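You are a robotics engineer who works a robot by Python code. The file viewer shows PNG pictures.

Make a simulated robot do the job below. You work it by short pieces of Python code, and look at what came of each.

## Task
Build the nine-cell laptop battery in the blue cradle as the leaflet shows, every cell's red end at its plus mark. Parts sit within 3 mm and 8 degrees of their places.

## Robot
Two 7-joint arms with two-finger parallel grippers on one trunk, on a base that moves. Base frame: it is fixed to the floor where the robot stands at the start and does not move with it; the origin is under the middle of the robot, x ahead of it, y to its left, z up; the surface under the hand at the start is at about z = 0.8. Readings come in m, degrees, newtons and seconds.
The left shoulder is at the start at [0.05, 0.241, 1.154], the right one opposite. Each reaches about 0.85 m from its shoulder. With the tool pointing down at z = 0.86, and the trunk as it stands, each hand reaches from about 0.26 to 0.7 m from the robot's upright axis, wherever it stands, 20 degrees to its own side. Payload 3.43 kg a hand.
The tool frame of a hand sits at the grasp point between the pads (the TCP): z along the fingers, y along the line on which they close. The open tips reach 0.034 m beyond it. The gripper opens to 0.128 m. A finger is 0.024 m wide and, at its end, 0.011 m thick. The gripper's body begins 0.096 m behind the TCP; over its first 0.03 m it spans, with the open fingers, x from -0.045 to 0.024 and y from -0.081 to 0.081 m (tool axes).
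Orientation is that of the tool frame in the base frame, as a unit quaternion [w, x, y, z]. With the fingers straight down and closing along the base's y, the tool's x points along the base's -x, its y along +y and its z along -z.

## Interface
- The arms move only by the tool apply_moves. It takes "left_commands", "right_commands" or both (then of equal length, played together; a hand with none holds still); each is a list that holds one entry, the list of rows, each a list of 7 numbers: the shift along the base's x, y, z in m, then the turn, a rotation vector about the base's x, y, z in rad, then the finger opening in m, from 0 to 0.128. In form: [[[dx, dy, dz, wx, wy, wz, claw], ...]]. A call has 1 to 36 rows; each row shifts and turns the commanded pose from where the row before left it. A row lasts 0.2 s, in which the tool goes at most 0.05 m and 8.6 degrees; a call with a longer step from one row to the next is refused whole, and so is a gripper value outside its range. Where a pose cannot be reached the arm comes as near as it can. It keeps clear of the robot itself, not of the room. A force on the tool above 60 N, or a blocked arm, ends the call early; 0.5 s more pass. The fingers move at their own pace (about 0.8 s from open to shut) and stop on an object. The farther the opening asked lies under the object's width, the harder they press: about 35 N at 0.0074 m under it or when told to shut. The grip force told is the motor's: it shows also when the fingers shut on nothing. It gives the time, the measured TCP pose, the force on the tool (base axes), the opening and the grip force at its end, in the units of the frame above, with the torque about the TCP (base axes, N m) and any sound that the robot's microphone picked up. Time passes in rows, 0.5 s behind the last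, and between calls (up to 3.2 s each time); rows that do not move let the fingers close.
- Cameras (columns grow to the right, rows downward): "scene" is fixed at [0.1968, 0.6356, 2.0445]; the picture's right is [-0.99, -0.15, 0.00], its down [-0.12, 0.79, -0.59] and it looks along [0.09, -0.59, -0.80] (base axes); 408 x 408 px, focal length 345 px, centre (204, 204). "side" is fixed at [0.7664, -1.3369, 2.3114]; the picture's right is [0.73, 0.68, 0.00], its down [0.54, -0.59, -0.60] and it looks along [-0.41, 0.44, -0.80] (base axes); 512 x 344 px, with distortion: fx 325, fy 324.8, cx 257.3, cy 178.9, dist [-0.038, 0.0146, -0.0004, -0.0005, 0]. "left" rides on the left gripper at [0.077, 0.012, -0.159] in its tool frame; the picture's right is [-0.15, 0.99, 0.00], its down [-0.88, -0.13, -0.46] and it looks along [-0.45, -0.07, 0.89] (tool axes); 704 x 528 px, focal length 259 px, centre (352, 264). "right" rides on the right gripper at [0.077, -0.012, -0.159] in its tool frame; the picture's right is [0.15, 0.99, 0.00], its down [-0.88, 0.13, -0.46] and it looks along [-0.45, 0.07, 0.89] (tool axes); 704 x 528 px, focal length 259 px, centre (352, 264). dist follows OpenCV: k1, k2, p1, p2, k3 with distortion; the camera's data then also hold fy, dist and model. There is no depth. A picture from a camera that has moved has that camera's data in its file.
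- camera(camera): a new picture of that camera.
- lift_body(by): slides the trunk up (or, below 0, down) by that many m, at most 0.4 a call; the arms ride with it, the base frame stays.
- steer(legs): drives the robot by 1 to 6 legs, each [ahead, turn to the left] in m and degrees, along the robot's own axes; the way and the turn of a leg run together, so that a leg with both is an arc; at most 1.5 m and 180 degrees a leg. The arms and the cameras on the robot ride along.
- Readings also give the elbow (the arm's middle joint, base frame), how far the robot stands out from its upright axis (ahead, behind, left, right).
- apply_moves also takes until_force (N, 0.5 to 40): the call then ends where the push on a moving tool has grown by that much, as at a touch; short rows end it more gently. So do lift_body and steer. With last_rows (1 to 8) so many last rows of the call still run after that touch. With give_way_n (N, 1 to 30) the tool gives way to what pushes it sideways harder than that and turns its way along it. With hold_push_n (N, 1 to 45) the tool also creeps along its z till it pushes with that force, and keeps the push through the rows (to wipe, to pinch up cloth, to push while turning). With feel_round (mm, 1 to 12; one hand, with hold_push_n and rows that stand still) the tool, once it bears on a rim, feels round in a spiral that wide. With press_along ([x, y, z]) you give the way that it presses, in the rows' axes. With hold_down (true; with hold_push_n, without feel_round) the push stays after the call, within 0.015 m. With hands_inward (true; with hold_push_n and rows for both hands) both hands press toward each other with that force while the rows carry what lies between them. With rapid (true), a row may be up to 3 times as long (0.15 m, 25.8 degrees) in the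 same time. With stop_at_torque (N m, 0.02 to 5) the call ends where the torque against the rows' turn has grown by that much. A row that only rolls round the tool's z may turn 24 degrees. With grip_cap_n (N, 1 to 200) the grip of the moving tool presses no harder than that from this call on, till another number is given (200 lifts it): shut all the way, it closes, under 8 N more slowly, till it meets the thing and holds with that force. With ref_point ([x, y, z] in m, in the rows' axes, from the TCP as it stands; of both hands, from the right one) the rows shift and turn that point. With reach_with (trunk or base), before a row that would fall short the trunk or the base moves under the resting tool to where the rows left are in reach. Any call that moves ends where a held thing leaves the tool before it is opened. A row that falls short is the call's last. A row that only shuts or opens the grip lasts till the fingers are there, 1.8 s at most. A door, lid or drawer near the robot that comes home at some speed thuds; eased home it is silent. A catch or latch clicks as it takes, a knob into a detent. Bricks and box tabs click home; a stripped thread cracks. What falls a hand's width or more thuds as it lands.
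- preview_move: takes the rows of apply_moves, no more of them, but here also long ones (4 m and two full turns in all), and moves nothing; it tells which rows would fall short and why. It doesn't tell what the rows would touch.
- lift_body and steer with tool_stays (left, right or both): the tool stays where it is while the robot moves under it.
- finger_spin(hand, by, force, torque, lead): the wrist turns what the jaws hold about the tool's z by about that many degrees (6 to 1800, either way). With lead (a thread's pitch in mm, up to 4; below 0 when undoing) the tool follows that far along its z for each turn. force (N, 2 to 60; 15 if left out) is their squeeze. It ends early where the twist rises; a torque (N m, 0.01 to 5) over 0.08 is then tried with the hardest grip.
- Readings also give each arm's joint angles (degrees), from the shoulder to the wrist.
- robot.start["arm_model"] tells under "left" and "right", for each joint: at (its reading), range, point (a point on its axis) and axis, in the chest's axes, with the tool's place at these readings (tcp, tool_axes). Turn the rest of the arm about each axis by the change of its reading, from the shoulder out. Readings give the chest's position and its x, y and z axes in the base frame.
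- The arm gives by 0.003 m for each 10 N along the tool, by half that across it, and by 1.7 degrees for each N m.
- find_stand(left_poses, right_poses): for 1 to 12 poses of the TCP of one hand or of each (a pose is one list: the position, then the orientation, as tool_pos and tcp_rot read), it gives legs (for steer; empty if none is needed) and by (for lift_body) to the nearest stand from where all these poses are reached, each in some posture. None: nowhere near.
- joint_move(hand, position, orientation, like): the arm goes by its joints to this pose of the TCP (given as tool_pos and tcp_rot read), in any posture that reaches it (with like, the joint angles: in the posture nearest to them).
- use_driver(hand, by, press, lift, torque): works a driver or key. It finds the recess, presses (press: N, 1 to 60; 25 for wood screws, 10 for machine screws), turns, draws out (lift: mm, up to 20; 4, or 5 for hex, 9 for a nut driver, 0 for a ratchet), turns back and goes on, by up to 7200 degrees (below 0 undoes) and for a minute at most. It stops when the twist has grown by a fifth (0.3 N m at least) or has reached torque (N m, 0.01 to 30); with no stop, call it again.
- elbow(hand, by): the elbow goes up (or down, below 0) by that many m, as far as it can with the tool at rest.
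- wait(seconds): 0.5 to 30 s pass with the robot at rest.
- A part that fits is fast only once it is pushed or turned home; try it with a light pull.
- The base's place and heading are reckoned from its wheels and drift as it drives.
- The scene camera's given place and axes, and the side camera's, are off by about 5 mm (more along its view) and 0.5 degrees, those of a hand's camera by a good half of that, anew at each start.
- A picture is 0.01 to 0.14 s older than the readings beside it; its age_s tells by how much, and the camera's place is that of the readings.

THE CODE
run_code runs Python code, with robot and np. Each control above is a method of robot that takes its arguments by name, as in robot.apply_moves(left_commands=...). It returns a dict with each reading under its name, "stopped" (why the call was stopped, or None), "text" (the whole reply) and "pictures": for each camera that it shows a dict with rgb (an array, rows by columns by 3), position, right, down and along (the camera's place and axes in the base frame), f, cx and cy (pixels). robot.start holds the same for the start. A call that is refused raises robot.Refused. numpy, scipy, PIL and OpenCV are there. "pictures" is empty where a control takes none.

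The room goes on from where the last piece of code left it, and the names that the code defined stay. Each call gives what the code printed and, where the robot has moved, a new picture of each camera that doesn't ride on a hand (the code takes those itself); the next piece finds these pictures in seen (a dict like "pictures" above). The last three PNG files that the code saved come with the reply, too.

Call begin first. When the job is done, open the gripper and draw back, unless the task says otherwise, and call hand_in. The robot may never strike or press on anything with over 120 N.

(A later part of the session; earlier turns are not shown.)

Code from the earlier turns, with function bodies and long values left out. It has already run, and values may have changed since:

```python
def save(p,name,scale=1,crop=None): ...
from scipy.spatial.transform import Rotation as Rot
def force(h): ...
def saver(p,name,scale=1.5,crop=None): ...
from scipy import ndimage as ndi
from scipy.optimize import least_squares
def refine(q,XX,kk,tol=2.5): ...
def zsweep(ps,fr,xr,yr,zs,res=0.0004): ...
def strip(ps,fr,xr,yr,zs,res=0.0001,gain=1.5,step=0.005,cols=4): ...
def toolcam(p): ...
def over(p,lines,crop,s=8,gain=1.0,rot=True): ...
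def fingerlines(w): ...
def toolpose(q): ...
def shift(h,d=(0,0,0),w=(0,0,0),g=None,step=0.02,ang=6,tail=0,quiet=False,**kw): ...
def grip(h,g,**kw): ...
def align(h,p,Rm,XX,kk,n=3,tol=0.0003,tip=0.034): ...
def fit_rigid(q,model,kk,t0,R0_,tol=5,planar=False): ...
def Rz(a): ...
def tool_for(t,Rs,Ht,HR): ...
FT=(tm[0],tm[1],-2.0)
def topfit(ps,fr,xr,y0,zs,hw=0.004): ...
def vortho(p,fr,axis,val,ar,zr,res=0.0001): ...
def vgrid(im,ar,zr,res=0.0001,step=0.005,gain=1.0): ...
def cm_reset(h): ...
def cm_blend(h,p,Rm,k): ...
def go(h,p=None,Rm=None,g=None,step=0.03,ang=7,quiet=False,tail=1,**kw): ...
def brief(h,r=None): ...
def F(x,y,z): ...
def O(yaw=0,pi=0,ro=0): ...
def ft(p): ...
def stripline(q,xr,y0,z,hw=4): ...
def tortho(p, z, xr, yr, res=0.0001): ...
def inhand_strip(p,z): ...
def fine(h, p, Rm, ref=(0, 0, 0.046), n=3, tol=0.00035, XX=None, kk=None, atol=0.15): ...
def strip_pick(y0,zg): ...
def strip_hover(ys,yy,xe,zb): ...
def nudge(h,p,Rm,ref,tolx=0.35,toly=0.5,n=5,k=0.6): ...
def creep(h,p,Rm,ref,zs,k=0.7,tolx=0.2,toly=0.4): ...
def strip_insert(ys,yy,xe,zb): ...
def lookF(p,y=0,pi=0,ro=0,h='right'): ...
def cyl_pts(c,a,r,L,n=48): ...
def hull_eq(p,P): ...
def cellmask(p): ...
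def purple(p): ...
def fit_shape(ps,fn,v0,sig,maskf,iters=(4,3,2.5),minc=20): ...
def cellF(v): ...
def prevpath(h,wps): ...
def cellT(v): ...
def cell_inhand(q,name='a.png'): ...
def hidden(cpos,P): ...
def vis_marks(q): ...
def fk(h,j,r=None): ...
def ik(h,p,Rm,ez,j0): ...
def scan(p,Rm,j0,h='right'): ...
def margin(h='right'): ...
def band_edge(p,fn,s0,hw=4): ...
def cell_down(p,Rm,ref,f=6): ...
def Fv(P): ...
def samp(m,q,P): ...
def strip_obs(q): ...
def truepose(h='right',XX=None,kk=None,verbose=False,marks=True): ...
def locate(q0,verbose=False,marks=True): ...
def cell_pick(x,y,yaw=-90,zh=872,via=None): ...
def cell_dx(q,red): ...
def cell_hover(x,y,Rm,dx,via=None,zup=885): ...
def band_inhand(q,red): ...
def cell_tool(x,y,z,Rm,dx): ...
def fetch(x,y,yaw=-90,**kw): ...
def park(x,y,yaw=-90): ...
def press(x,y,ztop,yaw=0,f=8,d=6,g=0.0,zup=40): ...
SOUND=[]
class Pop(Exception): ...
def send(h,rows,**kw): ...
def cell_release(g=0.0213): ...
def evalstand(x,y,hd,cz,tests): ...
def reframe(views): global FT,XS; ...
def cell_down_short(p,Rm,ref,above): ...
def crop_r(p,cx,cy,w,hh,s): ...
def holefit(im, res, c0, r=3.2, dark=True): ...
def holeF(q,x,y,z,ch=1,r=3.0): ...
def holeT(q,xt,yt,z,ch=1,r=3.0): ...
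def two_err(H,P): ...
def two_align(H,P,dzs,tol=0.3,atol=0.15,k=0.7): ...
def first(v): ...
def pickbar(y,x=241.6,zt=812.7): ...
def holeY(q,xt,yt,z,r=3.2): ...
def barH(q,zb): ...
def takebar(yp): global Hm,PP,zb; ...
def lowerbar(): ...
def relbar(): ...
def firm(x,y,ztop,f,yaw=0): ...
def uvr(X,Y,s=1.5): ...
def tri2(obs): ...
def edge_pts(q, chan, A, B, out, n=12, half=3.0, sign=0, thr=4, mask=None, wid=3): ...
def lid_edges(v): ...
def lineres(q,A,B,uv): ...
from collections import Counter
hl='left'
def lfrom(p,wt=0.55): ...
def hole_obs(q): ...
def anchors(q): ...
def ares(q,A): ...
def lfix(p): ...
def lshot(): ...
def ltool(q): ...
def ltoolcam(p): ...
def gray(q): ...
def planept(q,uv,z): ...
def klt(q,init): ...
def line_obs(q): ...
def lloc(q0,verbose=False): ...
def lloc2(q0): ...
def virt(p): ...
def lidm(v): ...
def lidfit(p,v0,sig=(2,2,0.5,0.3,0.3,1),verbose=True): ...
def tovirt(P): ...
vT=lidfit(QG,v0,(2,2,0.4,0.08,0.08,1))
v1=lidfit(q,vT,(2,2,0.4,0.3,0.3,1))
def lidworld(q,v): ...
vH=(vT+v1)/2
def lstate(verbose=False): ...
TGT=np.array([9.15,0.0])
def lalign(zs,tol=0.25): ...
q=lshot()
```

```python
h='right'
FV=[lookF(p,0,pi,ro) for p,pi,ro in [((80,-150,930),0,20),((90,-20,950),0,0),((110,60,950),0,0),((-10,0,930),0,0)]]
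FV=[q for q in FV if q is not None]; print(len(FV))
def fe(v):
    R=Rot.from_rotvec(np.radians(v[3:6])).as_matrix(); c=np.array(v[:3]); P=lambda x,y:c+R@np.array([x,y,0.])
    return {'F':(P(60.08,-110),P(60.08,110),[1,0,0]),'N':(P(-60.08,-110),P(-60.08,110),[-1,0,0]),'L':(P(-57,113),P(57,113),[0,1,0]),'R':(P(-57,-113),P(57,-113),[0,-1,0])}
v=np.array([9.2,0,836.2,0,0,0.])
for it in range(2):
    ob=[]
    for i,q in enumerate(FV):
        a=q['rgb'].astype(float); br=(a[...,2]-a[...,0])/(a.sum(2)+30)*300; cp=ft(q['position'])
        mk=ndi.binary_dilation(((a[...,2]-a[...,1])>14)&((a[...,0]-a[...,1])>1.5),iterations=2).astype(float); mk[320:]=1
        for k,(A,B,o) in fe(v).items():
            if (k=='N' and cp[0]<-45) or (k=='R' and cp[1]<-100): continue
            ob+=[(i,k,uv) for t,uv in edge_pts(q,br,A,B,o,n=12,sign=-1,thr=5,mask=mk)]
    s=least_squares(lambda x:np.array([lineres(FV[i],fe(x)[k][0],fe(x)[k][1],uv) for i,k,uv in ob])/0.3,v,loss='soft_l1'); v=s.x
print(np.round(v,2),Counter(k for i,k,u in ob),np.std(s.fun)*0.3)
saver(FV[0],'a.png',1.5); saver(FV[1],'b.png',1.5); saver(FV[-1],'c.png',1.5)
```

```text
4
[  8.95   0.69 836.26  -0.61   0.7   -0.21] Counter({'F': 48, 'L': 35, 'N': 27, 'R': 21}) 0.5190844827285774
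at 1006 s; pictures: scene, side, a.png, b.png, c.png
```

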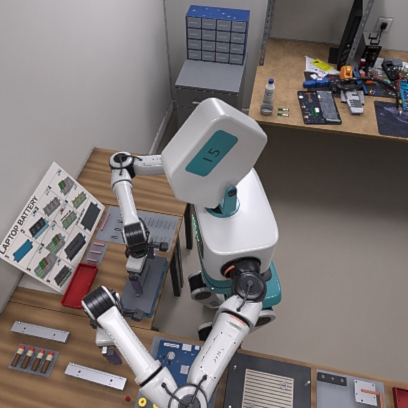

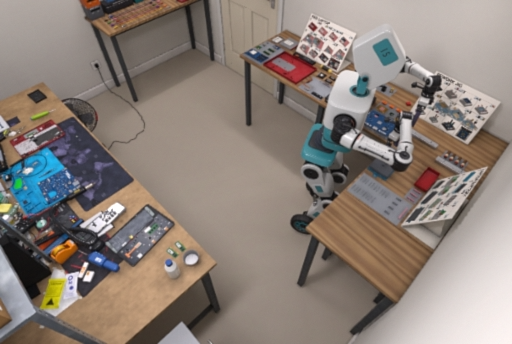

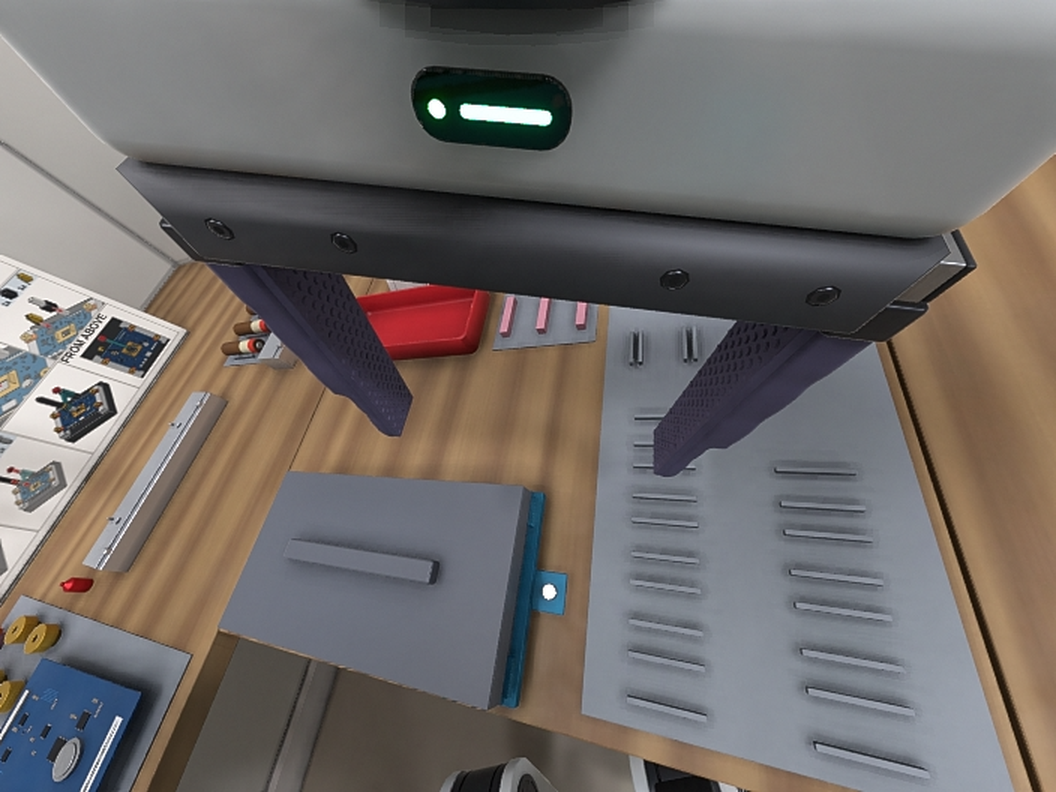

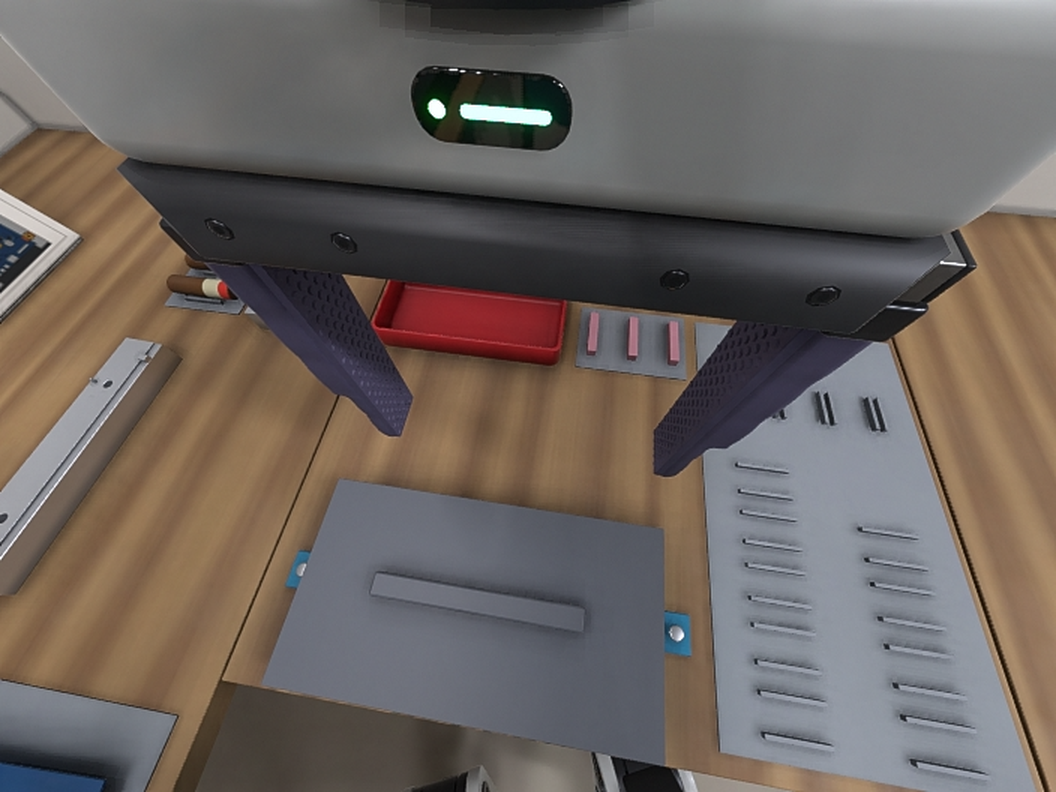

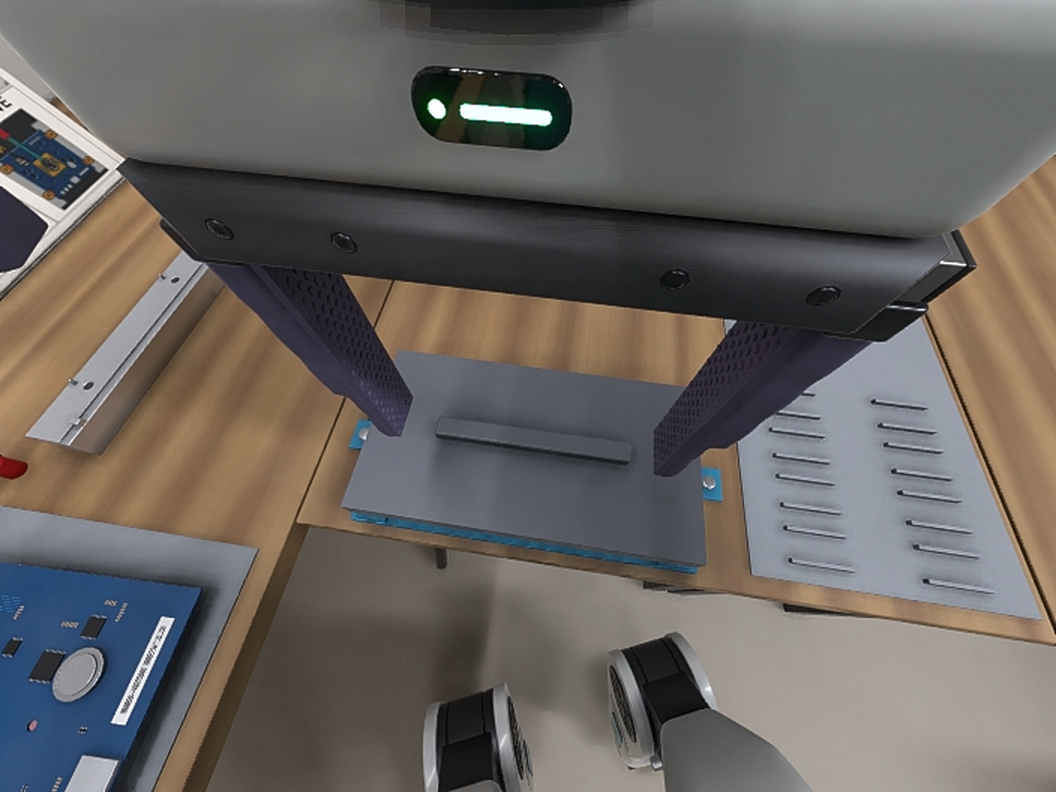

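```python
go('right',F(30,-100,990),O(0),quiet=True,tail=0); go('right',F(70,-230,1020),O(0),g=0.128,tail=2); margin('right')
r=robot.wait(seconds=2); print([l for l in r['text'].split('\n') if 'heard' in l]); print(SOUND[-3:]); print(r['left_gripper_width'],r['right_gripper_width'])
save(robot.camera(camera='scene')['pictures']['scene'],'a.png',3,crop=(0,140,240,408))
```

```text
r t 1008.9 FT [  68.6 -230.7 1020.9] ypr [-2.1 -0.1  0. ] F [0.7, -0.2, 0.3] M [0.0, 0.01, 0.01] w 0.1281 gf 0.1 
 joints [ 92.3  62.9 -71.4 131.7 -75.2 104.5 -86.7] margin 10 at j6 elbow [0.5453, -0.3996, 1.1761]
[]
[(759.6, 'heard: snap'), (796.1, 'heard: snap'), (990.2, 'heard: snap')]
0.1276 0.1281
at 1011 s; pictures: scene, side, a.png
```

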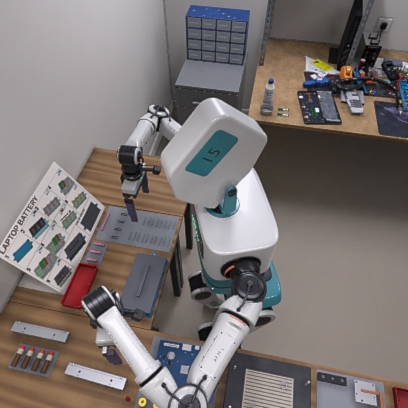

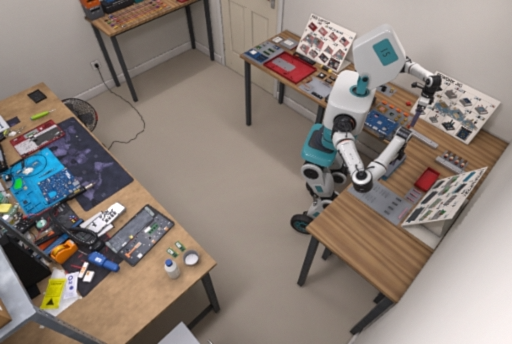

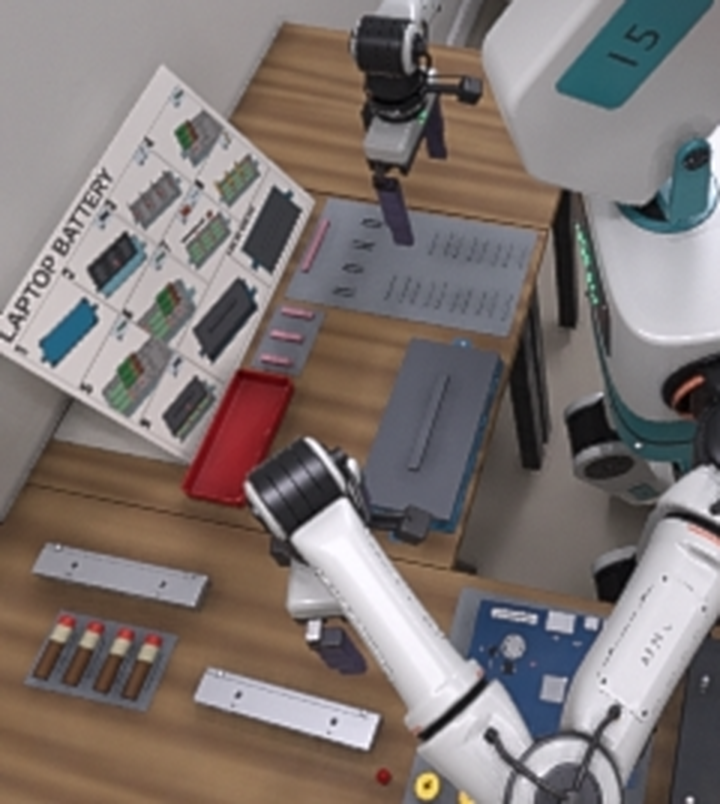

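Request:
hand_in()

```text
Handed in.
```

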